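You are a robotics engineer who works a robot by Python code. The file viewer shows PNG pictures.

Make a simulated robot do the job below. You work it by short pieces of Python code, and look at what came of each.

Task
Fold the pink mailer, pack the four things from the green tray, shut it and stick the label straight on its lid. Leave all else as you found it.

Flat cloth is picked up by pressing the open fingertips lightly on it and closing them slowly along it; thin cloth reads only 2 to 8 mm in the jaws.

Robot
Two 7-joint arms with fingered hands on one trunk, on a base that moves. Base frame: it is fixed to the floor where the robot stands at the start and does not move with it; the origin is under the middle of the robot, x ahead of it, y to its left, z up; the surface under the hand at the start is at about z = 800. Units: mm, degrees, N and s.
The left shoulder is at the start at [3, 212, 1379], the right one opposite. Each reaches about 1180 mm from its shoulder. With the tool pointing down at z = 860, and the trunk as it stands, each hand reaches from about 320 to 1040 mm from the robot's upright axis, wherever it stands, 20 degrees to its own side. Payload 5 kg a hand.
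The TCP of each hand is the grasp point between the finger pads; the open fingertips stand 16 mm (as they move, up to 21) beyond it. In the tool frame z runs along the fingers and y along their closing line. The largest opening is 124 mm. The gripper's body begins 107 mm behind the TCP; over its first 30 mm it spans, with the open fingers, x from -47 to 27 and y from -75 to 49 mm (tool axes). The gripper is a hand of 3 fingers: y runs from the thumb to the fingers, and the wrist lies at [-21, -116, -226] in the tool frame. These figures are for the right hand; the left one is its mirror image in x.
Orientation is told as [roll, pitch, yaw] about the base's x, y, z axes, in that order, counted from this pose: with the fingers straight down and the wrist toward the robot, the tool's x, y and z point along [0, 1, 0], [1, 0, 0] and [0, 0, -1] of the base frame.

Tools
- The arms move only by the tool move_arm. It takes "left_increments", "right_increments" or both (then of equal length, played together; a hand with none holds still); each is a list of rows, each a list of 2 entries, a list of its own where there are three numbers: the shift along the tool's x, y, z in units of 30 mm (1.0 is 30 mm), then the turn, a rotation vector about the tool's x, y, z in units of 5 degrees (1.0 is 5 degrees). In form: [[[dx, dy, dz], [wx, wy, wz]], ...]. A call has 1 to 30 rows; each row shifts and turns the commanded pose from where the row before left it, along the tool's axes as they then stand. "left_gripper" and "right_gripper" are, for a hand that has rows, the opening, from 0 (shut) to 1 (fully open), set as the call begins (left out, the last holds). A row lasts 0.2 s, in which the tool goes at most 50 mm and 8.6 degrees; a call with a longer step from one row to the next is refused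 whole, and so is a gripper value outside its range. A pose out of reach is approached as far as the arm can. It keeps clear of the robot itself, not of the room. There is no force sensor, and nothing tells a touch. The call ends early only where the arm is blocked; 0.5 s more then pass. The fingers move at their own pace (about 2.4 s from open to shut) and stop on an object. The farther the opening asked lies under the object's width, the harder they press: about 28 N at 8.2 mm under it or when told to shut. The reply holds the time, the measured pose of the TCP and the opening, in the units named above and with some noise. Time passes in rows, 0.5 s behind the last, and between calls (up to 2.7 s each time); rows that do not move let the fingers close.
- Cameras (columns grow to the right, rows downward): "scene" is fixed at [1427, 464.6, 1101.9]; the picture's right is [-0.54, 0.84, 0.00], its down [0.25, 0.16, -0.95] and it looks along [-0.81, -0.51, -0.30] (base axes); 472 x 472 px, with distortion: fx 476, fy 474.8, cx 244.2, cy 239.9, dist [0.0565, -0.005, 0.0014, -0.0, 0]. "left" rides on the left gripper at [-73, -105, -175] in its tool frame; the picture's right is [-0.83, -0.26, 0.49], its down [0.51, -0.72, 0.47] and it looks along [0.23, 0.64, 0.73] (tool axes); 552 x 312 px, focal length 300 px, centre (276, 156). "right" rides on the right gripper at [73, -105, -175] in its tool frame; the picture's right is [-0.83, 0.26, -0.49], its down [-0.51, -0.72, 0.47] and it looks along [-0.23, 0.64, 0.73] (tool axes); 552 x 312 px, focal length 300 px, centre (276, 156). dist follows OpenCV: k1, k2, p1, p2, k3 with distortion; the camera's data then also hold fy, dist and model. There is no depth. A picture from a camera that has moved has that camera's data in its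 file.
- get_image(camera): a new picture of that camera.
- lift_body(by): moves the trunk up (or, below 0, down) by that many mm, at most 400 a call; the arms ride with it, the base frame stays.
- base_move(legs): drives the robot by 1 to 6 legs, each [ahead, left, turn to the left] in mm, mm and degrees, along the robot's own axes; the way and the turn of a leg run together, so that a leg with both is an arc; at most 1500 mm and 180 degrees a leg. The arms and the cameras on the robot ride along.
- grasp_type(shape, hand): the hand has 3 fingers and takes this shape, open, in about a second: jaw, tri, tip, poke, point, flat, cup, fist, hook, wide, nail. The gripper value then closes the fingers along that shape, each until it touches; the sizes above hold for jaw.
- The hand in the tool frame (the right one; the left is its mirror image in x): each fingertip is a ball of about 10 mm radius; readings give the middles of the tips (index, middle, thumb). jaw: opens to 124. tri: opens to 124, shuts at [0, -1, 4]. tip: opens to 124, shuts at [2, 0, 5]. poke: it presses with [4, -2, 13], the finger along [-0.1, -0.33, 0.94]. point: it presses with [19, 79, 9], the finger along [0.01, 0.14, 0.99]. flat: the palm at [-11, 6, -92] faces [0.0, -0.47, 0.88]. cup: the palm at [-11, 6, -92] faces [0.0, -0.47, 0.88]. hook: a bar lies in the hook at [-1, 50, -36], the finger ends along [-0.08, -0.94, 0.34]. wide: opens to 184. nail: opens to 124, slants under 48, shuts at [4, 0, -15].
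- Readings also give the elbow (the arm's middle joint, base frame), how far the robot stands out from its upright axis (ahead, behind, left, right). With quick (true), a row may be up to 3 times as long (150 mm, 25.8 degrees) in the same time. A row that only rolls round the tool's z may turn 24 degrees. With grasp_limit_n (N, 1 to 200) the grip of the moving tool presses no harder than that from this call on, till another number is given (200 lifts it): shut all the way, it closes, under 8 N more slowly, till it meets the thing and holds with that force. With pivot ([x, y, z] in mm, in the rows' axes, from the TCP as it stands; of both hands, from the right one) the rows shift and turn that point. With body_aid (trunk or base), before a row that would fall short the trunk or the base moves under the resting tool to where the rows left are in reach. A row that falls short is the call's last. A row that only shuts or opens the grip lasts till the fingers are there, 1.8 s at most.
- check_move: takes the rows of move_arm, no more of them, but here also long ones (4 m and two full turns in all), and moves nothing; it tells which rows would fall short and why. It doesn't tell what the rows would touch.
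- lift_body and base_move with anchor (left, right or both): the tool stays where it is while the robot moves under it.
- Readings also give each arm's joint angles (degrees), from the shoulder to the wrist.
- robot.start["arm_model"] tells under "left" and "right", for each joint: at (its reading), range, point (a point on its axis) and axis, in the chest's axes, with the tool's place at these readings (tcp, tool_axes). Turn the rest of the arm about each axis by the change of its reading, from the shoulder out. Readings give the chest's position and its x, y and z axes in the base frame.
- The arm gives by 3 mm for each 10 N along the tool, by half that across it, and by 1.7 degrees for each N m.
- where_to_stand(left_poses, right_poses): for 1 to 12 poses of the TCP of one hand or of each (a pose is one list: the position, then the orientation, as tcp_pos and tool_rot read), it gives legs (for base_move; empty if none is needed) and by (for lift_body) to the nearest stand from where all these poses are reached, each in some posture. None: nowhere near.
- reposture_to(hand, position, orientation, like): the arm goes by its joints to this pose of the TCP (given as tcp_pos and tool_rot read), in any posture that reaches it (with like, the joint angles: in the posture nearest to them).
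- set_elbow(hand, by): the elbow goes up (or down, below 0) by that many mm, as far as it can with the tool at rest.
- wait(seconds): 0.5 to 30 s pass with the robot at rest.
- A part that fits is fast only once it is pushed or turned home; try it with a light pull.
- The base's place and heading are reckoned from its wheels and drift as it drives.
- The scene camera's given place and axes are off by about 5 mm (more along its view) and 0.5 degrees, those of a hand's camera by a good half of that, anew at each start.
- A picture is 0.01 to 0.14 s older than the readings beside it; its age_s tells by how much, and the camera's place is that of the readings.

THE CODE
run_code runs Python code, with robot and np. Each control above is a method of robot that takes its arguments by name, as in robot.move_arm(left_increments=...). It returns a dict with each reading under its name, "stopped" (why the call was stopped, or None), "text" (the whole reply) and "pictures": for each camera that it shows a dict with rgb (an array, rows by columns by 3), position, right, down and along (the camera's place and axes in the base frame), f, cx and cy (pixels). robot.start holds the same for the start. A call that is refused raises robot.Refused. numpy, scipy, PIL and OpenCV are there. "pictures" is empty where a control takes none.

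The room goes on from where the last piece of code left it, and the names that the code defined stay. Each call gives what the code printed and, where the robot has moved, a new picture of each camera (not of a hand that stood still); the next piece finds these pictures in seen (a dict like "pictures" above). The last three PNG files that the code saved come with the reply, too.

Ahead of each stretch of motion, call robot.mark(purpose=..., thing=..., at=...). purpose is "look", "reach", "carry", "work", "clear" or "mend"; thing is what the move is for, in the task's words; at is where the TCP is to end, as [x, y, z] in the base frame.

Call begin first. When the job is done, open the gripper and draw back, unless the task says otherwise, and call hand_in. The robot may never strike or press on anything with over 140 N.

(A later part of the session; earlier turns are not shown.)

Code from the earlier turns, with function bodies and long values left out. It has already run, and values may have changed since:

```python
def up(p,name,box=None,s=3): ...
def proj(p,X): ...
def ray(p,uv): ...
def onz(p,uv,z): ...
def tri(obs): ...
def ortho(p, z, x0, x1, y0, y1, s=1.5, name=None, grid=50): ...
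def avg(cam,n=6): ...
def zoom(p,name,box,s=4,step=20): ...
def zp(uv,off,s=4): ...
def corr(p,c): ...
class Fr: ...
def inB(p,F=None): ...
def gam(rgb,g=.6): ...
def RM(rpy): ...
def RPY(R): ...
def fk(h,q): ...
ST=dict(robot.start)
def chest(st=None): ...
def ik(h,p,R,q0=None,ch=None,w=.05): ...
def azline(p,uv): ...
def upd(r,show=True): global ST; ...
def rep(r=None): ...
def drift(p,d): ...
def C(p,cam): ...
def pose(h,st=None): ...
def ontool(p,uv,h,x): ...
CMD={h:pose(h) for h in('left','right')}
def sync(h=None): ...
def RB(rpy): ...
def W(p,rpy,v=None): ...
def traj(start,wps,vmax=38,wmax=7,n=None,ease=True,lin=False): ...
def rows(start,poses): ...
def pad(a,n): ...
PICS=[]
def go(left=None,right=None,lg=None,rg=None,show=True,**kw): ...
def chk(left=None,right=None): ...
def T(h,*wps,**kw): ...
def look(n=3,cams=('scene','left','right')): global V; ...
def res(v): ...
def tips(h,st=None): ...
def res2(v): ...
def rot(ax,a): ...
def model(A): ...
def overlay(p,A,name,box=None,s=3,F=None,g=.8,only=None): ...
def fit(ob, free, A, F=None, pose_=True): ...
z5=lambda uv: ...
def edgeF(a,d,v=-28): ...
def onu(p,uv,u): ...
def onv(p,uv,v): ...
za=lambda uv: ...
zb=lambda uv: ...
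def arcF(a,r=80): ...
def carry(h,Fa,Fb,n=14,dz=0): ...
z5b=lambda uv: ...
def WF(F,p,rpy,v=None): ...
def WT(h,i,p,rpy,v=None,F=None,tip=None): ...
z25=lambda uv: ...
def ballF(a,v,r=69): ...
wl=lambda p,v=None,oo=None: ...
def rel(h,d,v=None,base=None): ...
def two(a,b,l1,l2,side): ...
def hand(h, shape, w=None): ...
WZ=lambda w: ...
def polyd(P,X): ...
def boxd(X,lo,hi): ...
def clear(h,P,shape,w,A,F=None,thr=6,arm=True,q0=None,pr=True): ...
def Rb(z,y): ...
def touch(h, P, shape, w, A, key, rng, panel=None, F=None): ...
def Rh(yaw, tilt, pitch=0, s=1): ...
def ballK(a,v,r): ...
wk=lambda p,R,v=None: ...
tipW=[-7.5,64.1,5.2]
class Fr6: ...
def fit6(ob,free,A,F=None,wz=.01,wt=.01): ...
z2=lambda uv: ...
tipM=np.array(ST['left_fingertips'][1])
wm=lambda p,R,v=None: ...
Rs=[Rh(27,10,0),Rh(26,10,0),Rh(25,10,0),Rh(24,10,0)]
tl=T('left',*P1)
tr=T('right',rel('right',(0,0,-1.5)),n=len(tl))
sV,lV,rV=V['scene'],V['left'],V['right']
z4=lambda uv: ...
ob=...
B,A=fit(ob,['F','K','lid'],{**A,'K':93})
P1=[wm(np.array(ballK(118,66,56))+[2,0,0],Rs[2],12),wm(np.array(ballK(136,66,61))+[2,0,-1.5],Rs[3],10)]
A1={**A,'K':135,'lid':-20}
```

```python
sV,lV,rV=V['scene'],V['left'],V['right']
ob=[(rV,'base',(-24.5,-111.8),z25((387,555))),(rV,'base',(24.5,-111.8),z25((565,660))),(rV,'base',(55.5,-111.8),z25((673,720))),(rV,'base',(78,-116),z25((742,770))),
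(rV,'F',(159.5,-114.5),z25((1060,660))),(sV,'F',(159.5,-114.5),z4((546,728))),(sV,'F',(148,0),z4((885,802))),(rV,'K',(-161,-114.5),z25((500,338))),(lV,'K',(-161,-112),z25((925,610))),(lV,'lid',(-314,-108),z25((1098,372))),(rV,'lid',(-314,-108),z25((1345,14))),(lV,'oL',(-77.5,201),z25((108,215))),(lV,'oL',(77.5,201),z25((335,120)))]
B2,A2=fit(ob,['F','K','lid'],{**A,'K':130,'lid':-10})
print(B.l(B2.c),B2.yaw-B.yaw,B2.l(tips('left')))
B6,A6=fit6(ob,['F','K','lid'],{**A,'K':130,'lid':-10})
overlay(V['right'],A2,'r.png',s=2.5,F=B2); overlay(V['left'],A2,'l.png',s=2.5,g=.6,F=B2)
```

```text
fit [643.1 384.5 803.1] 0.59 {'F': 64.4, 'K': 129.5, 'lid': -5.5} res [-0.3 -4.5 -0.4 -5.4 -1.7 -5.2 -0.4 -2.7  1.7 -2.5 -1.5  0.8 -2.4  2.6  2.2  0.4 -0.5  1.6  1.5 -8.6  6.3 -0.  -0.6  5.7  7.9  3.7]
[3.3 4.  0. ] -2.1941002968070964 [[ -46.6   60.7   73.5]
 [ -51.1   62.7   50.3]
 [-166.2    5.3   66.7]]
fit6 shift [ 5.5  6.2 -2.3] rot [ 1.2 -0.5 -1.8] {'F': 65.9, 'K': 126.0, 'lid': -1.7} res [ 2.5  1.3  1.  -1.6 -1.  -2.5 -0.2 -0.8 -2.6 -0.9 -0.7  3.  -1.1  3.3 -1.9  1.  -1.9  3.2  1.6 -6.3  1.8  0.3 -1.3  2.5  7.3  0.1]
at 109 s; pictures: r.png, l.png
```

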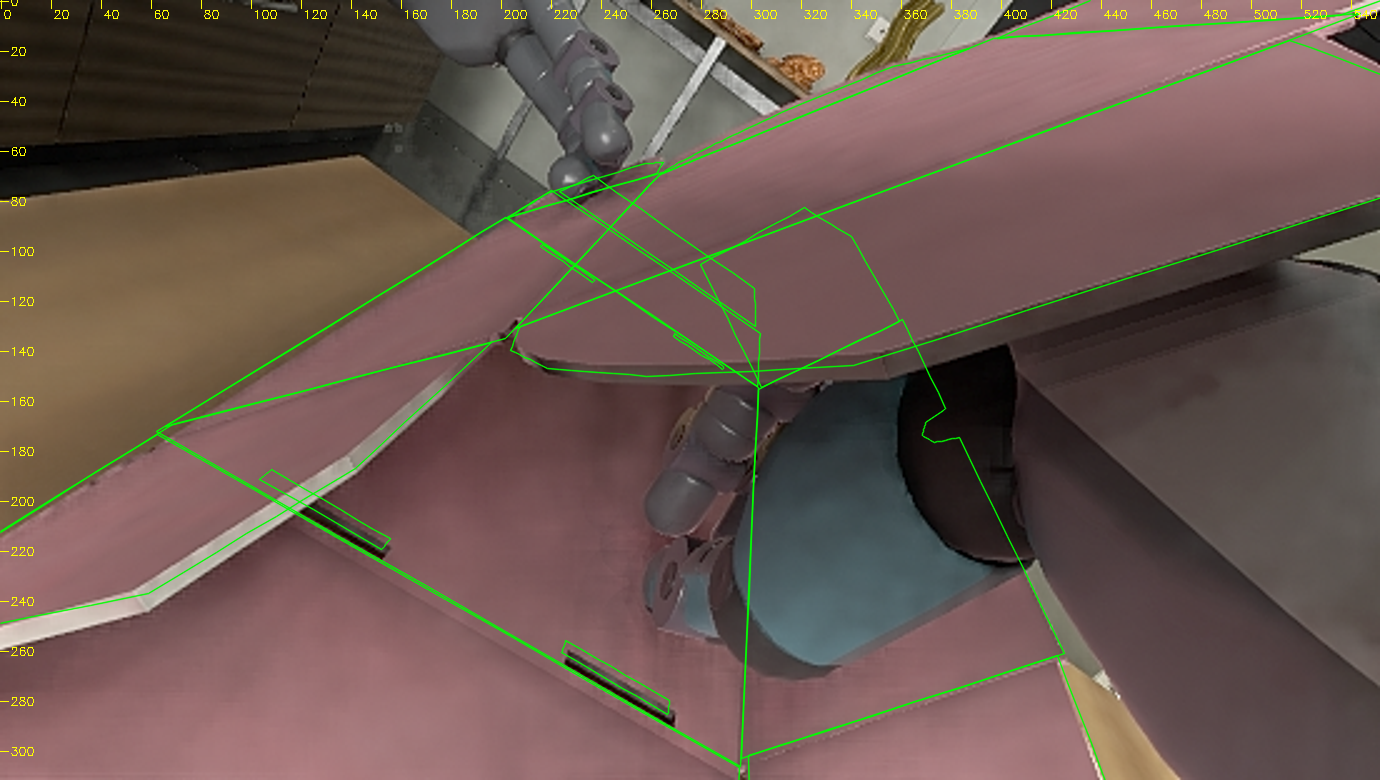

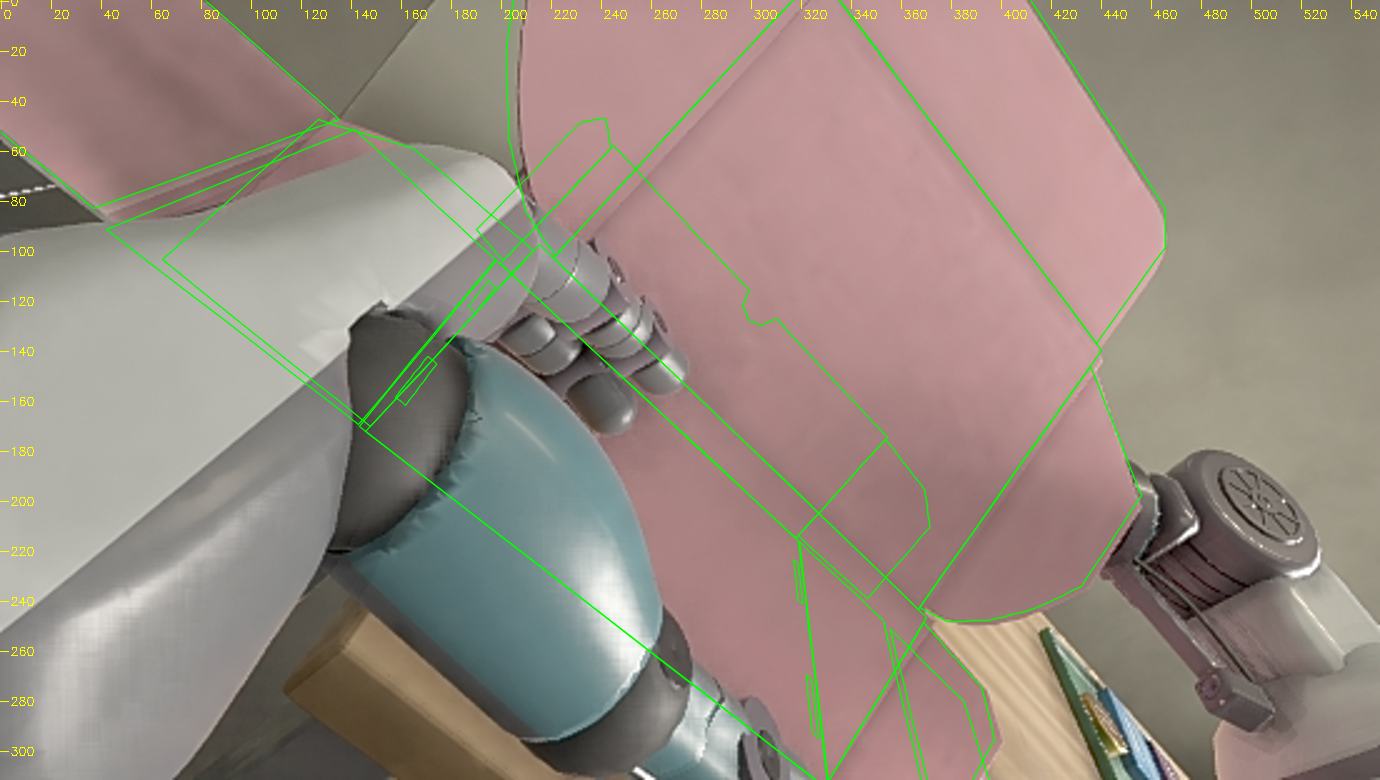

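```python
B=Fr([643.1,383.5,803.1],0.9); A.update(F=65,K=128,lid=-4)
print(B.l(tips('left')))
p0=B.l(CMD['left'][0]+CMD['left'][1]@tipM); print(p0)
Pa=[rel('left',(6,-2,-8),8)]
Pb=[wm((-52,72,56),Rh(24,10,0),22),wm((-88,100,52),Rh(22,10,0),26),wm((-122,140,34),Rh(18,10,0),26),wm((-128,160,26),Rh(15,10,0),22)]
for P in Pb:
    print(B.l(P[0]),B.l(P[0]+P[1]@tipW))
    for K,l in((95,-10),(72,-12),(62,-15)):
        print('   ',K,end=' '); clear('left',P,'wide',109,{**A,'K':K,'lid':l},thr=5,arm=(K==62))
```

```text
[[ -46.2   62.    73.5]
 [ -50.7   64.    50.3]
 [-166.1    7.2   66.7]]
[-45.4  61.5  47.8]
[-111.7   47.9   71.4] [-50.6  68.1  77.9]
    95 K:i1 0,i2 -2,m1 1,m2 -4 | lid:i1 4,i2 -1 | eLR:i1 -1,i2 -0,m1 -10,m2 -10 | wL:i1 -10,i2 -7    
    72 eLR:m1 -12 | wL:i1 -11,palm -6    
    62 eLR:m1 -11,palm -1 | wL:i1 2,palm -20    q [-25, 31, -8, 117, 134, -8, -30] e 0.0 elbTB [-924, 465, 207]
[-148.6   78.    67.4] [-86.7  96.   73.9]
    95 K:m3 5 | eLR:i2 5,m2 4    
    72 K:i2 2,i3 3,m2 -2,m3 -6 | eLR:i1 -0,i2 -1,i3 3,m1 -8,m2 -11,m3 -6 | wL:i1 1,i2 2    
    62 K:m2 5,m3 3 | eLR:m1 -11,m2 -8,m3 4 | wL:i1 -2,palm 4    q [-31, 30, -2, 117, 135, -15, -31] e 0.0 elbTB [-959, 460, 226]
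[-183.9  122.2   49.4] [-121.   135.9   55.9]
    95     
    72     
    62 eLR:i2 -3,i3 -1    q [-35, 31, 4, 113, 139, -26, -34] e 0.0 elbTB [-979, 466, 244]
[-190.8  145.5   41.4] [-127.2  155.9   47.9]
    95     
    72     
    62 eLR:i2 5    q [-34, 33, 5, 110, 141, -32, -35] e 0.0 elbTB [-973, 481, 250]
at 109 s; pictures: none, as the robot has not moved
```

```python
print([ (w,round(float(WZ(w)),1)) for w in (0,22,60,109,150,184)])
def tipw(w,i,h='left'):
    s=-1 if h=='left' else 1; z=WZ(w)
    return np.array([[8.3*s,w/2+9.5,z],[-15*s,w/2+10,z],[1*s,-w/2-11.5,z-2.5]][i])
wi=lambda p,R,w,v=None,i=0:WT('left',i,p,R,v,tip=tipw(w,i))
def earang(h,P,shape,w,A,key):
    return touch(h,P,shape,w,A,key,range(0,180,2))
for p,R in (((-130,160,54),Rh(20,10)),((-100,168,54),Rh(20,10)),((-72,168,54),Rh(18,10)),((-48,156,54),Rh(14,10)),((-32,130,54),Rh(8,10)),((-29,100,54),Rh(4,10)),((-31,74,54),Rh(2,10))):
    P=wi(p,R,60); AA={**A,'K':72,'lid':-12}; t=earang('left',P,'wide',60,AA,'eLR'); print(p,t,B.l(P[0]+P[1]@tipw(60,2)).round(),end=' ')
    clear('left',P,'wide',60,{**AA,'eLR':t[0]+2 if t else 0},thr=5)
AA={**A,'K':90,'lid':-12}; t=earang('left',P,'wide',22,AA,'eLR'); print(t); clear('left',P,'wide',22,{**AA,'eLR':t[0]+2},thr=5)
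```

```text
[(0, 4.0), (22, 3.8), (60, 3.5), (109, 3.1), (150, -7.0), (184, -20.0)]
(-130, 160, 54) None [-207.  136.   47.]     q [-34, 31, 6, 111, 140, -27, -34] e 0.0 elbTB [-972, 468, 241]
(-100, 168, 54) (10, 'i2') [-177.  144.   47.] eLR:i2 1,i3 3    q [-30, 32, 5, 108, 140, -26, -32] e 0.0 elbTB [-947, 483, 233]
(-72, 168, 54) (32, 'i3') [-150.  147.   47.] eLR:i3 0    q [-26, 35, 2, 106, 140, -27, -30] e 0.0 elbTB [-916, 503, 228]
(-48, 156, 54) (56, 'i3') [-127.  140.   47.] eLR:i3 0    q [-21, 38, -2, 103, 140, -28, -28] e 0.0 elbTB [-881, 523, 225]
(-32, 130, 54) (84, 'i3') [-113.  122.   47.] eLR:i3 0    q [-15, 40, -7, 101, 139, -31, -26] e 0.0 elbTB [-844, 541, 224]
(-29, 100, 54) (112, 'i3') [-110.   98.   47.] K:t3 3 | eLR:i3 2,m3 2,t3 4    q [-12, 41, -11, 100, 138, -32, -25] e 0.0 elbTB [-823, 545, 221]
(-31, 74, 54) (132, 'm3') [-112.   75.   47.] K:t2 4 | eLR:i3 3,m3 0    q [-10, 41, -13, 101, 136, -32, -24] e 0.0 elbTB [-814, 545, 217]
(158, 'i3')
K:t3 2 | eLR:i3 1,m3 3    q [-10, 41, -13, 101, 136, -32, -24] e 0.0 elbTB [-814, 545, 217]
at 109 s; pictures: none, as the robot has not moved
```

```python
robot.mark(purpose='work',thing='back wall of the pink mailer',at=Pa[-1][0].tolist())
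go(T('left',*Pa))
pk=C(PICS[-1]['right'],'right') if 'right' in PICS[-1] else C(avg('right',2),'right'); overlay(pk,{**A,'K':137,'lid':-22},'k.png',s=2)
print(B.l(tips('left')))
Pb=[wm((-56,72,56),Rh(24,10,0),22),wm((-82,100,52),Rh(22,10,0),28),wi((-122,140,56),Rh(20,10),60,28),wi((-128,162,54),Rh(20,10),60,22)]
robot.mark(purpose='reach',thing='left rear ear of the pink mailer',at=Pb[-1][0].tolist())
go(T('left',*Pb),lg=60/184)
look(4)
A1={**A,'K':70,'lid':-12}
overlay(V['right'],A1,'r.png',s=2.5); overlay(V['left'],A1,'l.png',s=2.5,g=.6)
print(B.l(tips('left')),ST['left_fingertips'],ST['left_joint angles'])
```

```text
t 110.4 stopped None
left B [-103.4   35.7   59.5] rpy [-79.7  -0.6  26.5] w 107.4 elb [-712.3  323.   189.1] err [-5.   2.3  4.2]
right B [ 46.3 -74.   20.3] rpy [ -0.2 -25.   94.5] w 4.2 elb [-300.8 -483.6  192. ] err [ 2.1 -0.8  9.8]
[[ -42.3   59.3   67.9]
 [ -45.8   61.4   46.7]
 [-161.7    3.8   59.5]]
t 113.0 stopped None
left B [-169.7  152.5   47. ] rpy [-80.2   0.1  20. ] w 58.9 elb [-762.3  351.1  235.3] err [-2.9 -0.6  0.6]
right B [ 47.3 -75.1  19.7] rpy [ -0.3 -25.   94.6] w 5.2 elb [-305.6 -487.5  197.1] err [ 3.1 -1.8  9.2]
[[-131.4  159.7   54.7]
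 [-132.7  163.9   32.4]
 [-207.   135.7   46.4]] [[-8.7, 38.5, 4.9], [14.0, 38.7, 4.4], [0.1, -40.8, 3.1]] [-33.8, 29.4, 6.8, 110.4, 137.3, -28.3, -31.1]
at 113 s; pictures: scene, left, k.png, r.png, l.png
```

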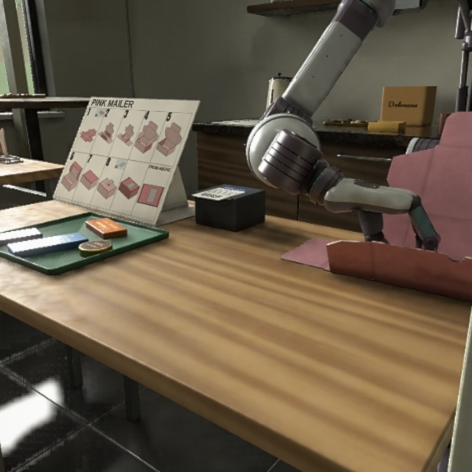

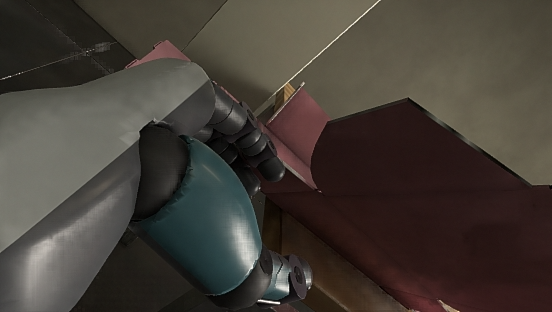

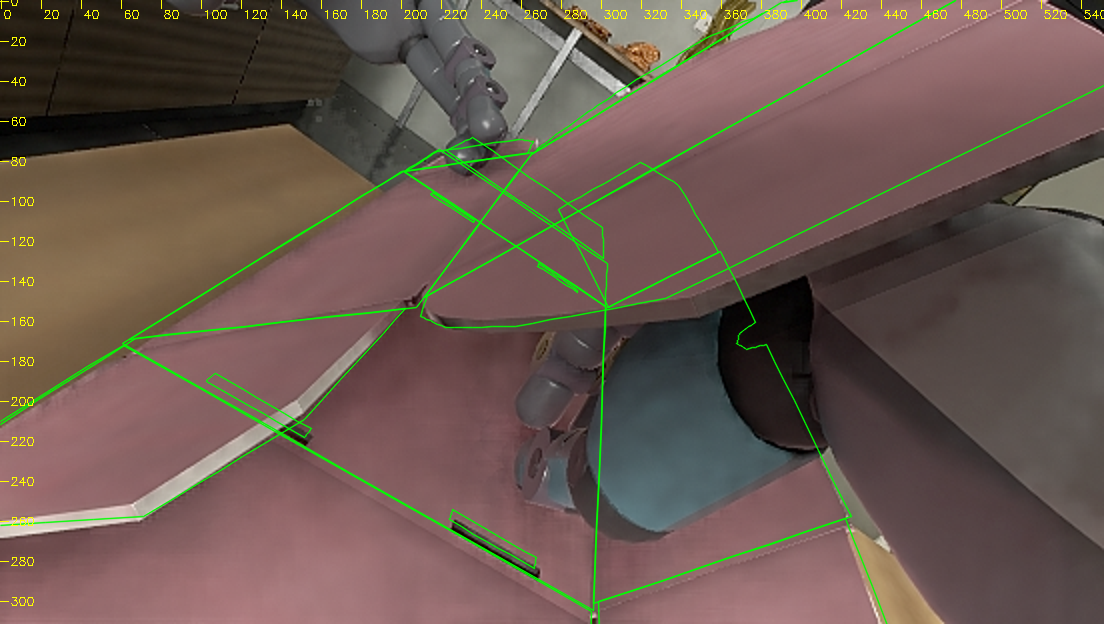

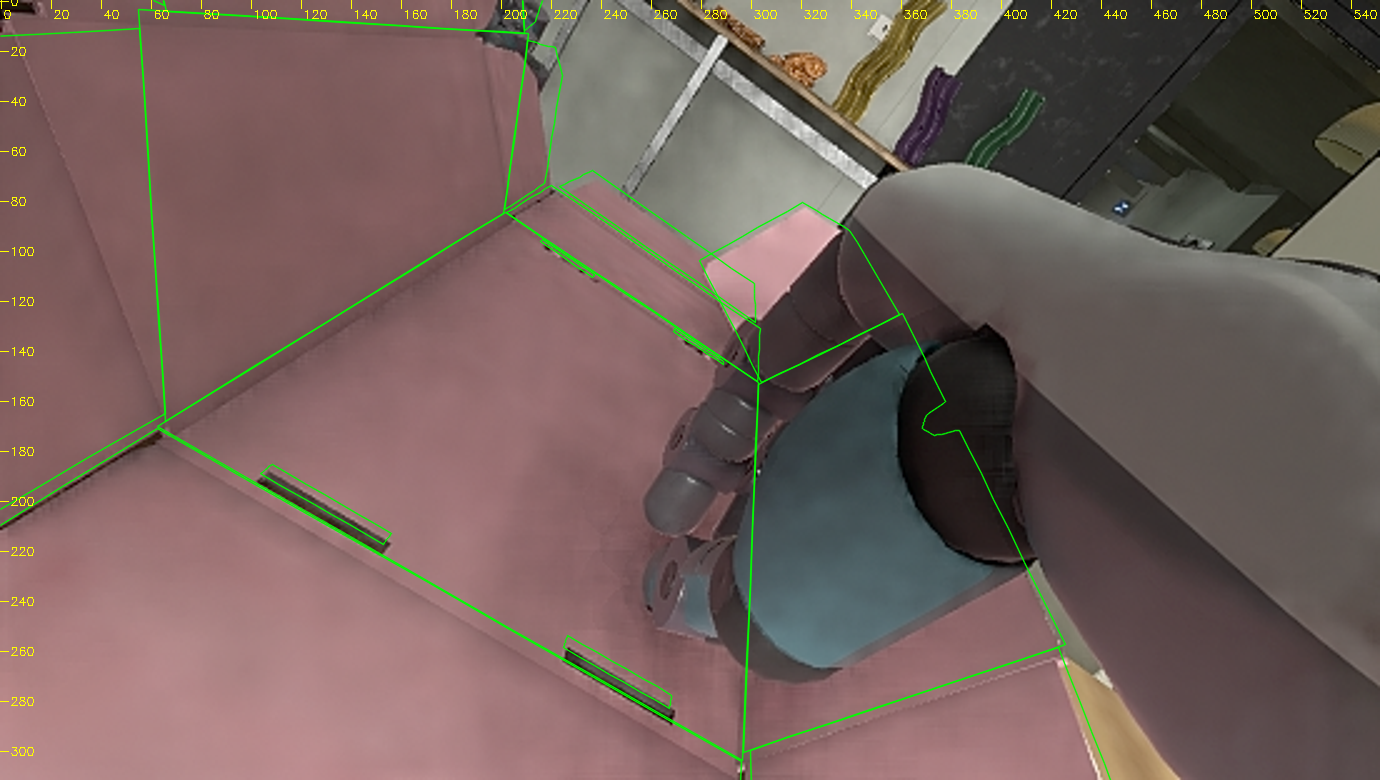

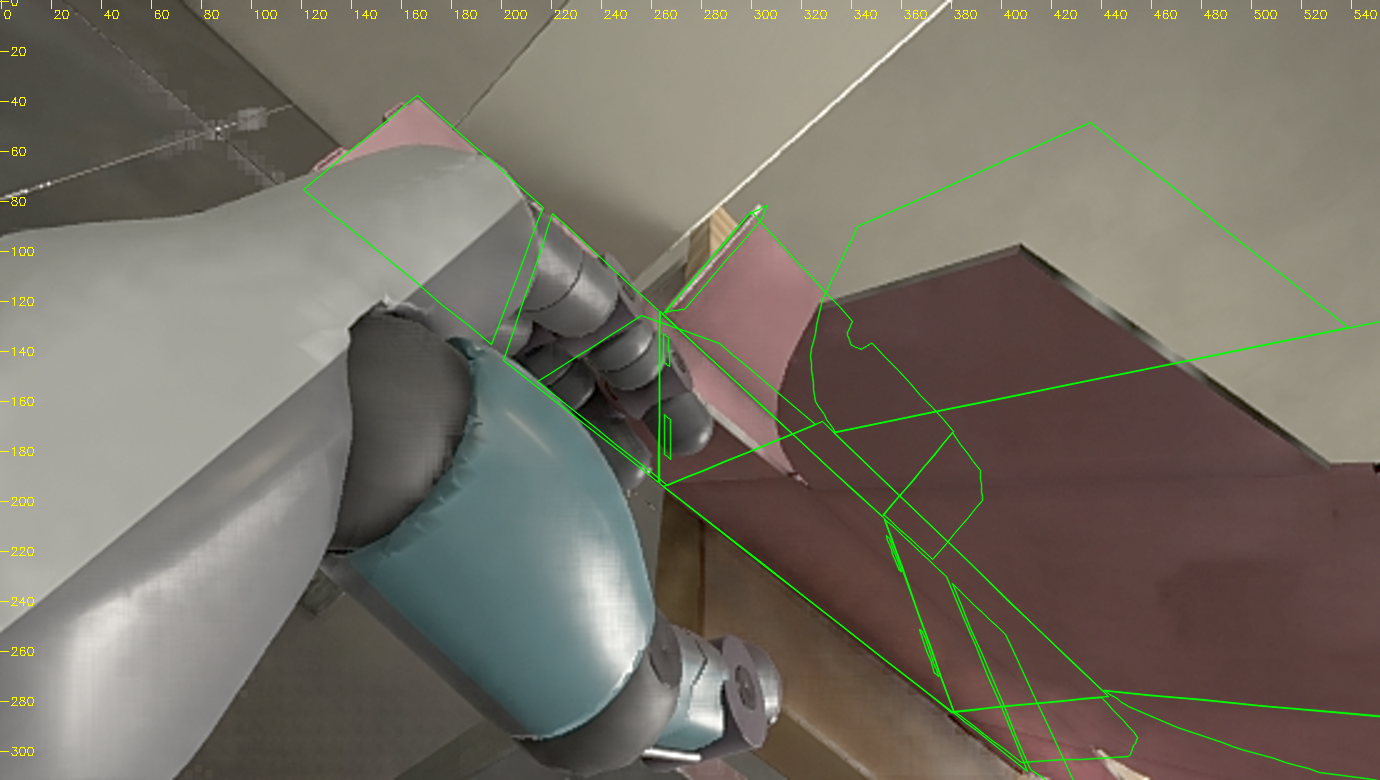

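```python
sV,lV,rV=V['scene'],V['left'],V['right']
ob=[(rV,'base',(-55.5,-111.8),z25((260,480))),(rV,'base',(-24.5,-111.8),z25((386,548))),(rV,'base',(24.5,-111.8),z25((566,653))),(rV,'base',(55.5,-111.8),z25((674,717))),(rV,'base',(78,-116),z25((742,768))),(rV,'base',(-78,-116),z25((163,437))),
(rV,'base',(-55.5,111.8),z25((541,247))),(rV,'base',(-24.5,111.8),z25((596,281))),
(rV,'F',(159.5,-114.5),z25((1060,660))),(lV,'K',(-161,112),z25((808,486))),(lV,'wL',(-225,181),z25((822,302))),(lV,'wL',(-282,181),z25((1020,248))),(lV,'lid',(-304,108),z25((1330,467))),(lV,'iL',(70.5,287.5),z25((417,97))),(lV,'F',(159.5,114.5),z25((762,210))),(lV,'base',(-78,115),z25((667,483))),(rV,'K',(-161,114.5),z25((482,42)))]
B2,A2=fit(ob,['F','K','lid','wL','iL'],{**A,'K':55,'lid':-10})
print(B.l(B2.c),B2.yaw-B.yaw,B2.l(tips('left')))
overlay(rV,A2,'r.png',s=2.5,F=B2); overlay(lV,A2,'l.png',s=2.5,g=.6,F=B2); overlay(sV,A2,'s.png',box=(240,60,472,320),s=4,F=B2)
```

```text
fit [647.2 380.6 803.1] -0.76 {'F': 67.9, 'K': 50.5, 'lid': 0.6, 'wL': -0.8, 'iL': -3.2} res [ 2.6 -2.6  0.1 -0.9 -0.5  0.1 -1.2  0.2  0.9  3.5 -0.7 -3.9  4.8  1.1  3.6  1.8  4.1 -2.5 -2.4 -3.6 -5.6  2.8  6.9 -2.1  2.8  1.9  4.   3.  -1.1  2.  -1.1
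 -2.8  0.3 -1.4]
[ 4. -3.  0.] -1.6568726453878857 [[-140.   158.7   54.7]
 [-141.5  162.8   32.4]
 [-215.   132.5   46.4]]
at 113 s; pictures: r.png, l.png, s.png
```

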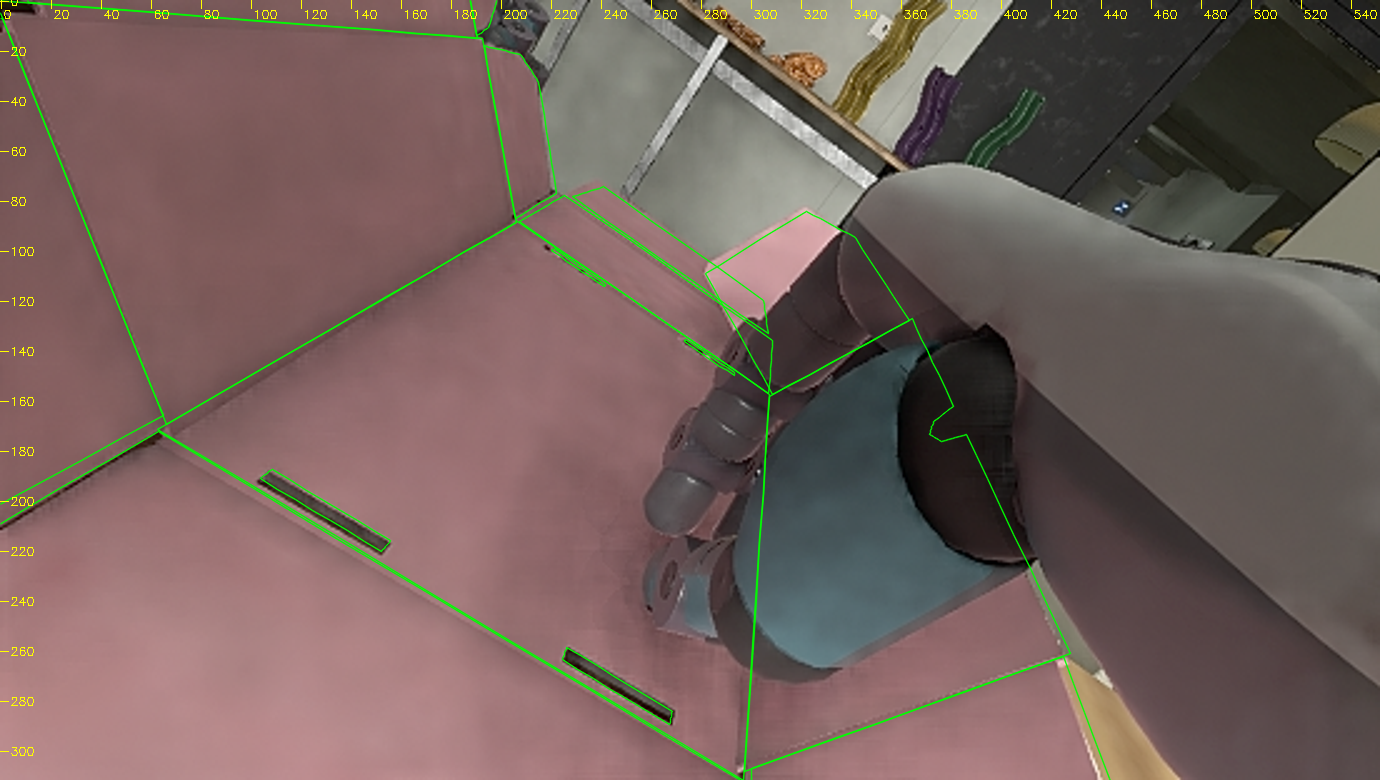

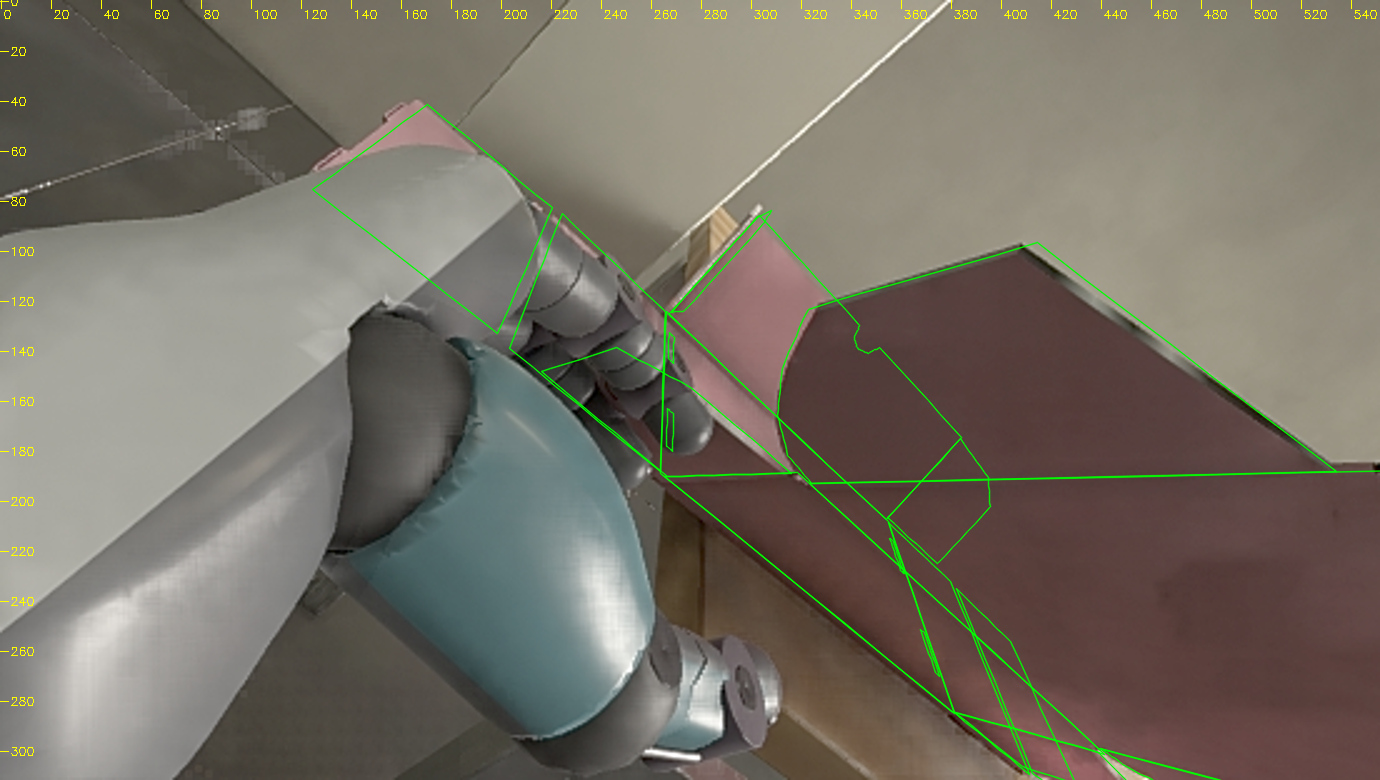

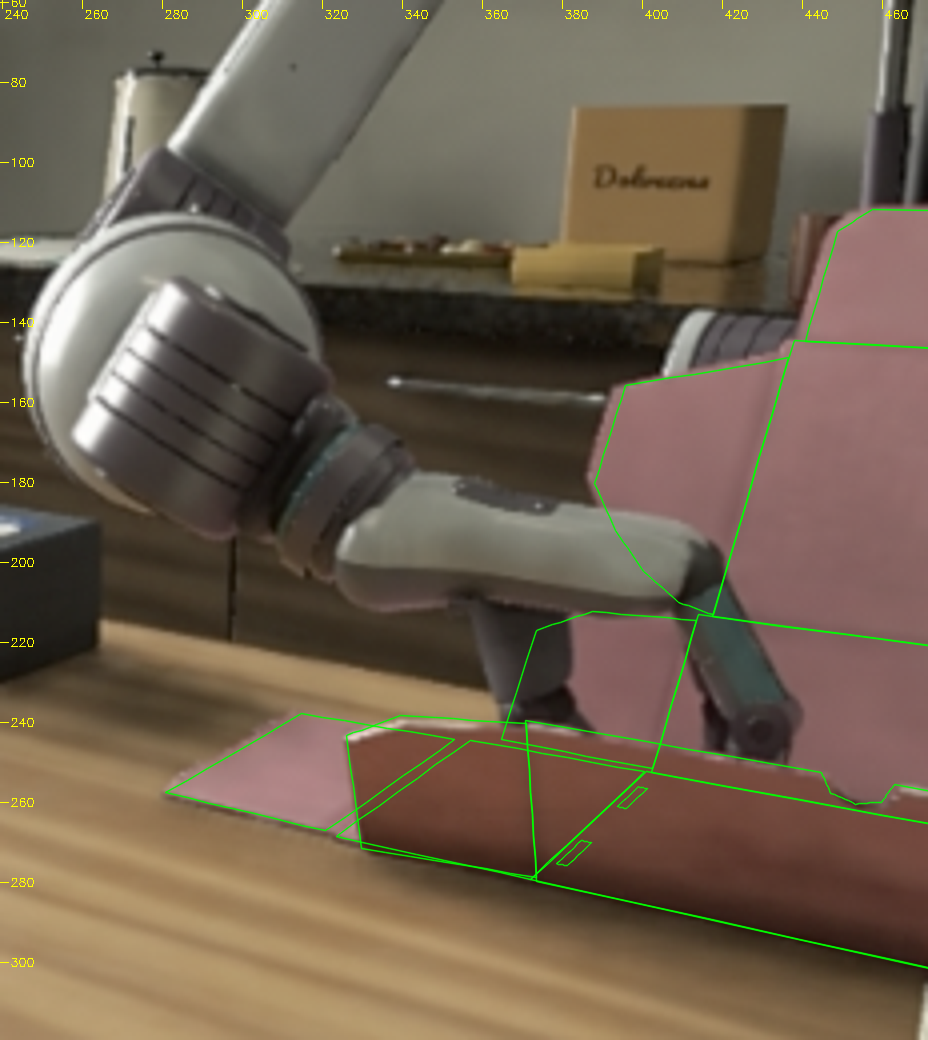

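```python
B=Fr([645.5,381.5,803.1],-0.1); A.update(F=66,K=51,lid=0)
def wallK(h,P,shape,w,A,parts=('t',)):
    nm,c,r=hand(h,shape,w); Y=B.l(c@P[1].T+P[0]); m=np.array([n[0] in parts for n in nm]); best=A['K']
    for a in range(int(A['K']),120):
        if (polyd(model({**A,'K':a})[0]['K'],Y[m])-r[m]).min()<0: best=a+1
    return best
print(B.l(tips('left')))
path=[((-118,166,44),Rh(20,10,-4)),((-92,170,50),Rh(20,10,-8)),((-70,156,62),Rh(20,10,-12)),((-60,132,68),Rh(18,10,-12)),((-52,108,68),Rh(12,10,-10)),((-42,88,62),Rh(6,10,-6)),((-31,74,55),Rh(2,10,0))]
for p,R in path:
    P=wi(p,R,60); K=wallK('left',P,'wide',60,{**A,'K':54}); AA={**A,'K':K}; t=earang('left',P,'wide',60,AA,'eLR'); print(p,'K',K,t,B.l(P[0]+P[1]@tipw(60,2)).round(),B.l(P[0]+P[1]@tipw(60,1)).round(),end=' ')
    clear('left',P,'wide',60,{**AA,'eLR':t[0]+2 if t else 0},thr=8)
```

```text
[[-136.5  159.4   54.7]
 [-138.   163.5   32.4]
 [-211.8  134.    46.4]]
(-118, 166, 44) K 54 (10, 'i2') [-195.  142.   32.] [-117.  170.   21.] eLR:i2 2,i3 4    q [-29, 27, 7, 105, 138, -34, -35] e 0.0 elbTB [-953, 442, 210]
(-92, 170, 50) K 54 (28, 'i3') [-168.  146.   33.] [-90. 174.  27.] eLR:i2 6,i3 1    q [-25, 25, 8, 102, 139, -37, -38] e 0.0 elbTB [-928, 432, 191]
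(-70, 156, 62) K 54 (56, 'i3') [-144.  132.   39.] [-66. 160.  39.] eLR:i3 1    q [-22, 23, 7, 101, 139, -38, -41] e 0.0 elbTB [-907, 417, 173]
(-60, 132, 68) K 54 (82, 'i3') [-135.  111.   45.] [-56. 136.  45.] K:t3 6 | eLR:i3 1,m3 6,t3 7    q [-21, 24, 5, 102, 137, -37, -40] e 0.0 elbTB [-896, 424, 171]
(-52, 108, 68) K 54 (106, 'i3') [-130.   95.   47.] [-48. 112.  45.] K:t2 4,t3 1 | lid:t3 7 | eLR:i3 2,m3 2,t2 4,t3 5 | wL:t2 7,t3 8    q [-18, 28, 0, 102, 135, -37, -35] e 0.0 elbTB [-874, 458, 179]
(-42, 88, 62) K 59 (12, 'palm') [-122.   83.   47.] [-40.  92.  39.] K:t2 1,t3 1 | lid:t2 8 | eLR:t2 2,t3 3,palm 0    q [-14, 34, -5, 101, 133, -36, -29] e 0.0 elbTB [-844, 495, 190]
(-31, 74, 55) K 69 (132, 'm3') [-112.   75.   48.] [-31.  78.  32.] K:t2 1,t3 2 | eLR:i3 4,m3 1,t2 6,t3 8    q [-10, 38, -11, 100, 130, -35, -20] e 0.0 elbTB [-814, 528, 204]
at 113 s; pictures: none, as the robot has not moved
```

```python
Pe=[wi(p,R,60,v) for (p,R),v in zip(path,(20,24,24,24,22,20,16))]
Pe[-1]=wi((-30,75,56),Rh(2,10,0),60,16)
robot.mark(purpose='work',thing='left rear ear of the pink mailer',at=Pe[-1][0].tolist())
go(T('left',*Pe))
look(4)
A1={**A,'K':69,'eLR':132}
overlay(V['right'],A1,'r.png',s=2.5); overlay(V['left'],A1,'l.png',s=2.5,g=.6)
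print(B.l(tips('left')),ST['left_joint angles'])
```

```text
t 115.3 stopped None
left B [-75.   92.4  53.3] rpy [-79.6  -1.4   5.2] w 58.1 elb [-618.1  396.6  208.6] err [-5.3 13.8  4.9]
right B [ 44.5 -75.2  23. ] rpy [ -1.3 -23.7  96.3] w 4.3 elb [-294.3 -495.6  194. ] err [ 1.4 -4.8 12.5]
[[ -34.7   89.3   61.3]
 [ -40.4   94.8   40.3]
 [-115.3   85.7   51.6]] [-12.3, 38.9, -8.7, 101.9, 132.5, -32.3, -22.5]
at 116 s; pictures: scene, right, left, r.png, l.png
```

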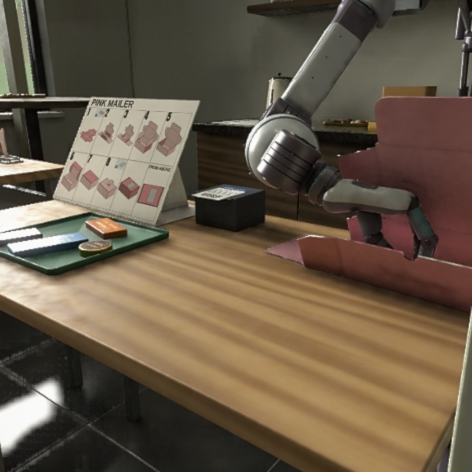

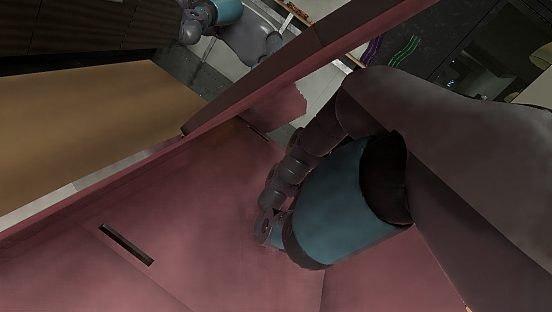

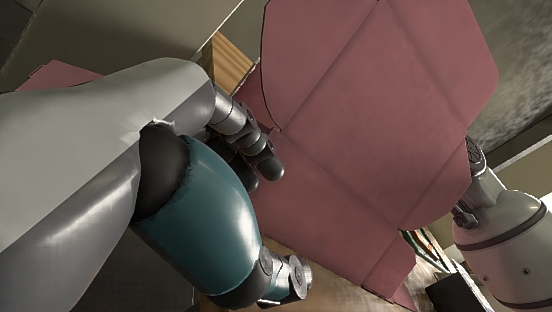

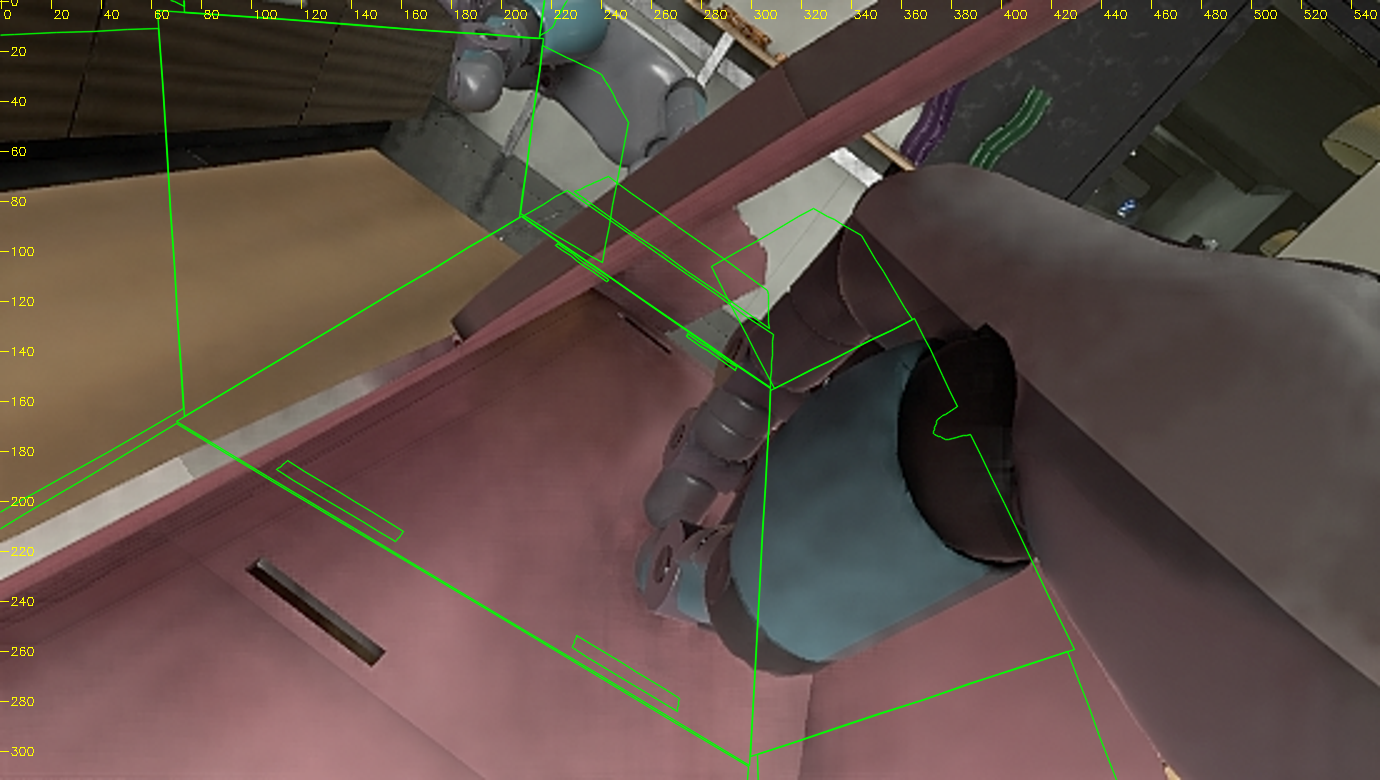

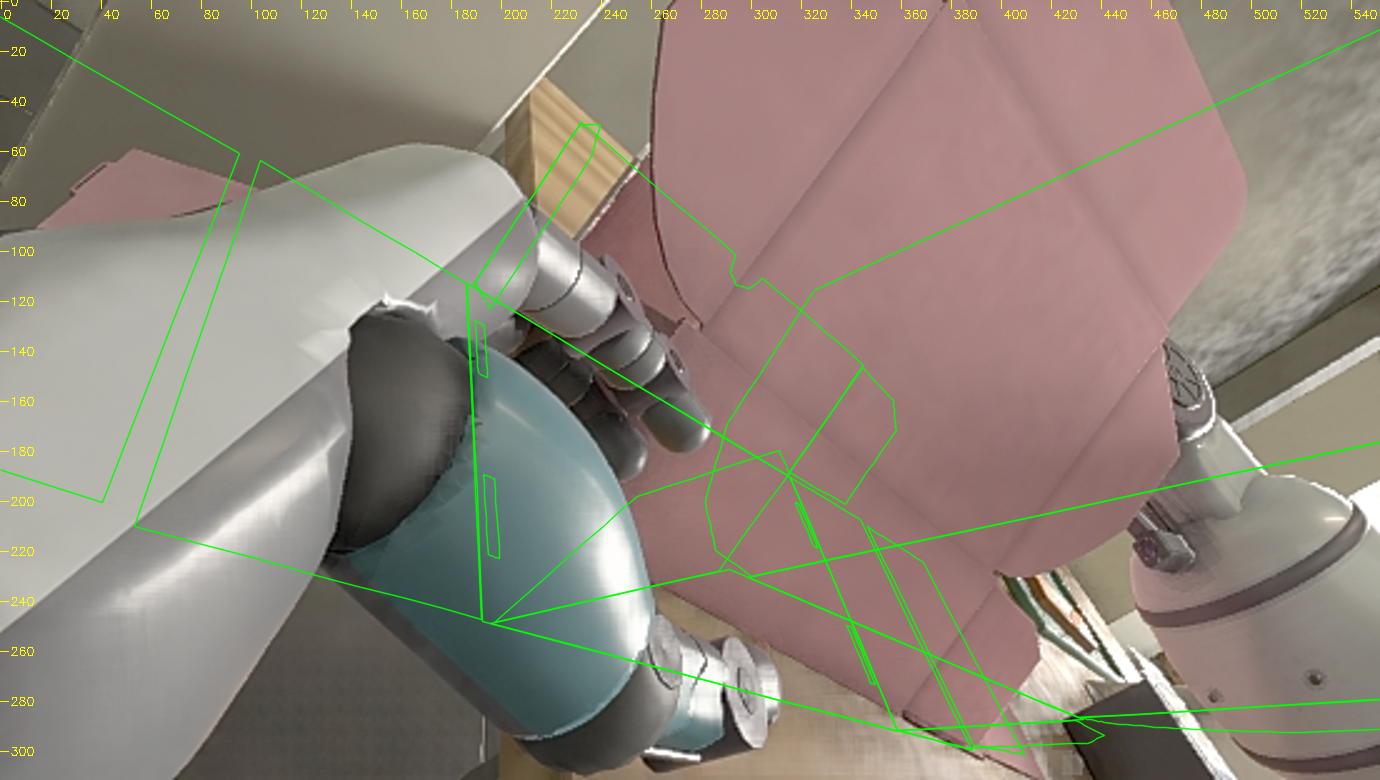

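```python
sV,lV,rV=V['scene'],V['left'],V['right']
zoom(gam(lV['rgb'],.6),'l.png',(150,20,350,220),6,20)
zoom(gam(rV['rgb'],.6),'r.png',(150,0,350,170),6,20)
zoom(gam(sV['rgb'],.7),'s.png',(240,80,472,320),4,20)
```

```text
at 116 s; pictures: l.png, r.png, s.png
```

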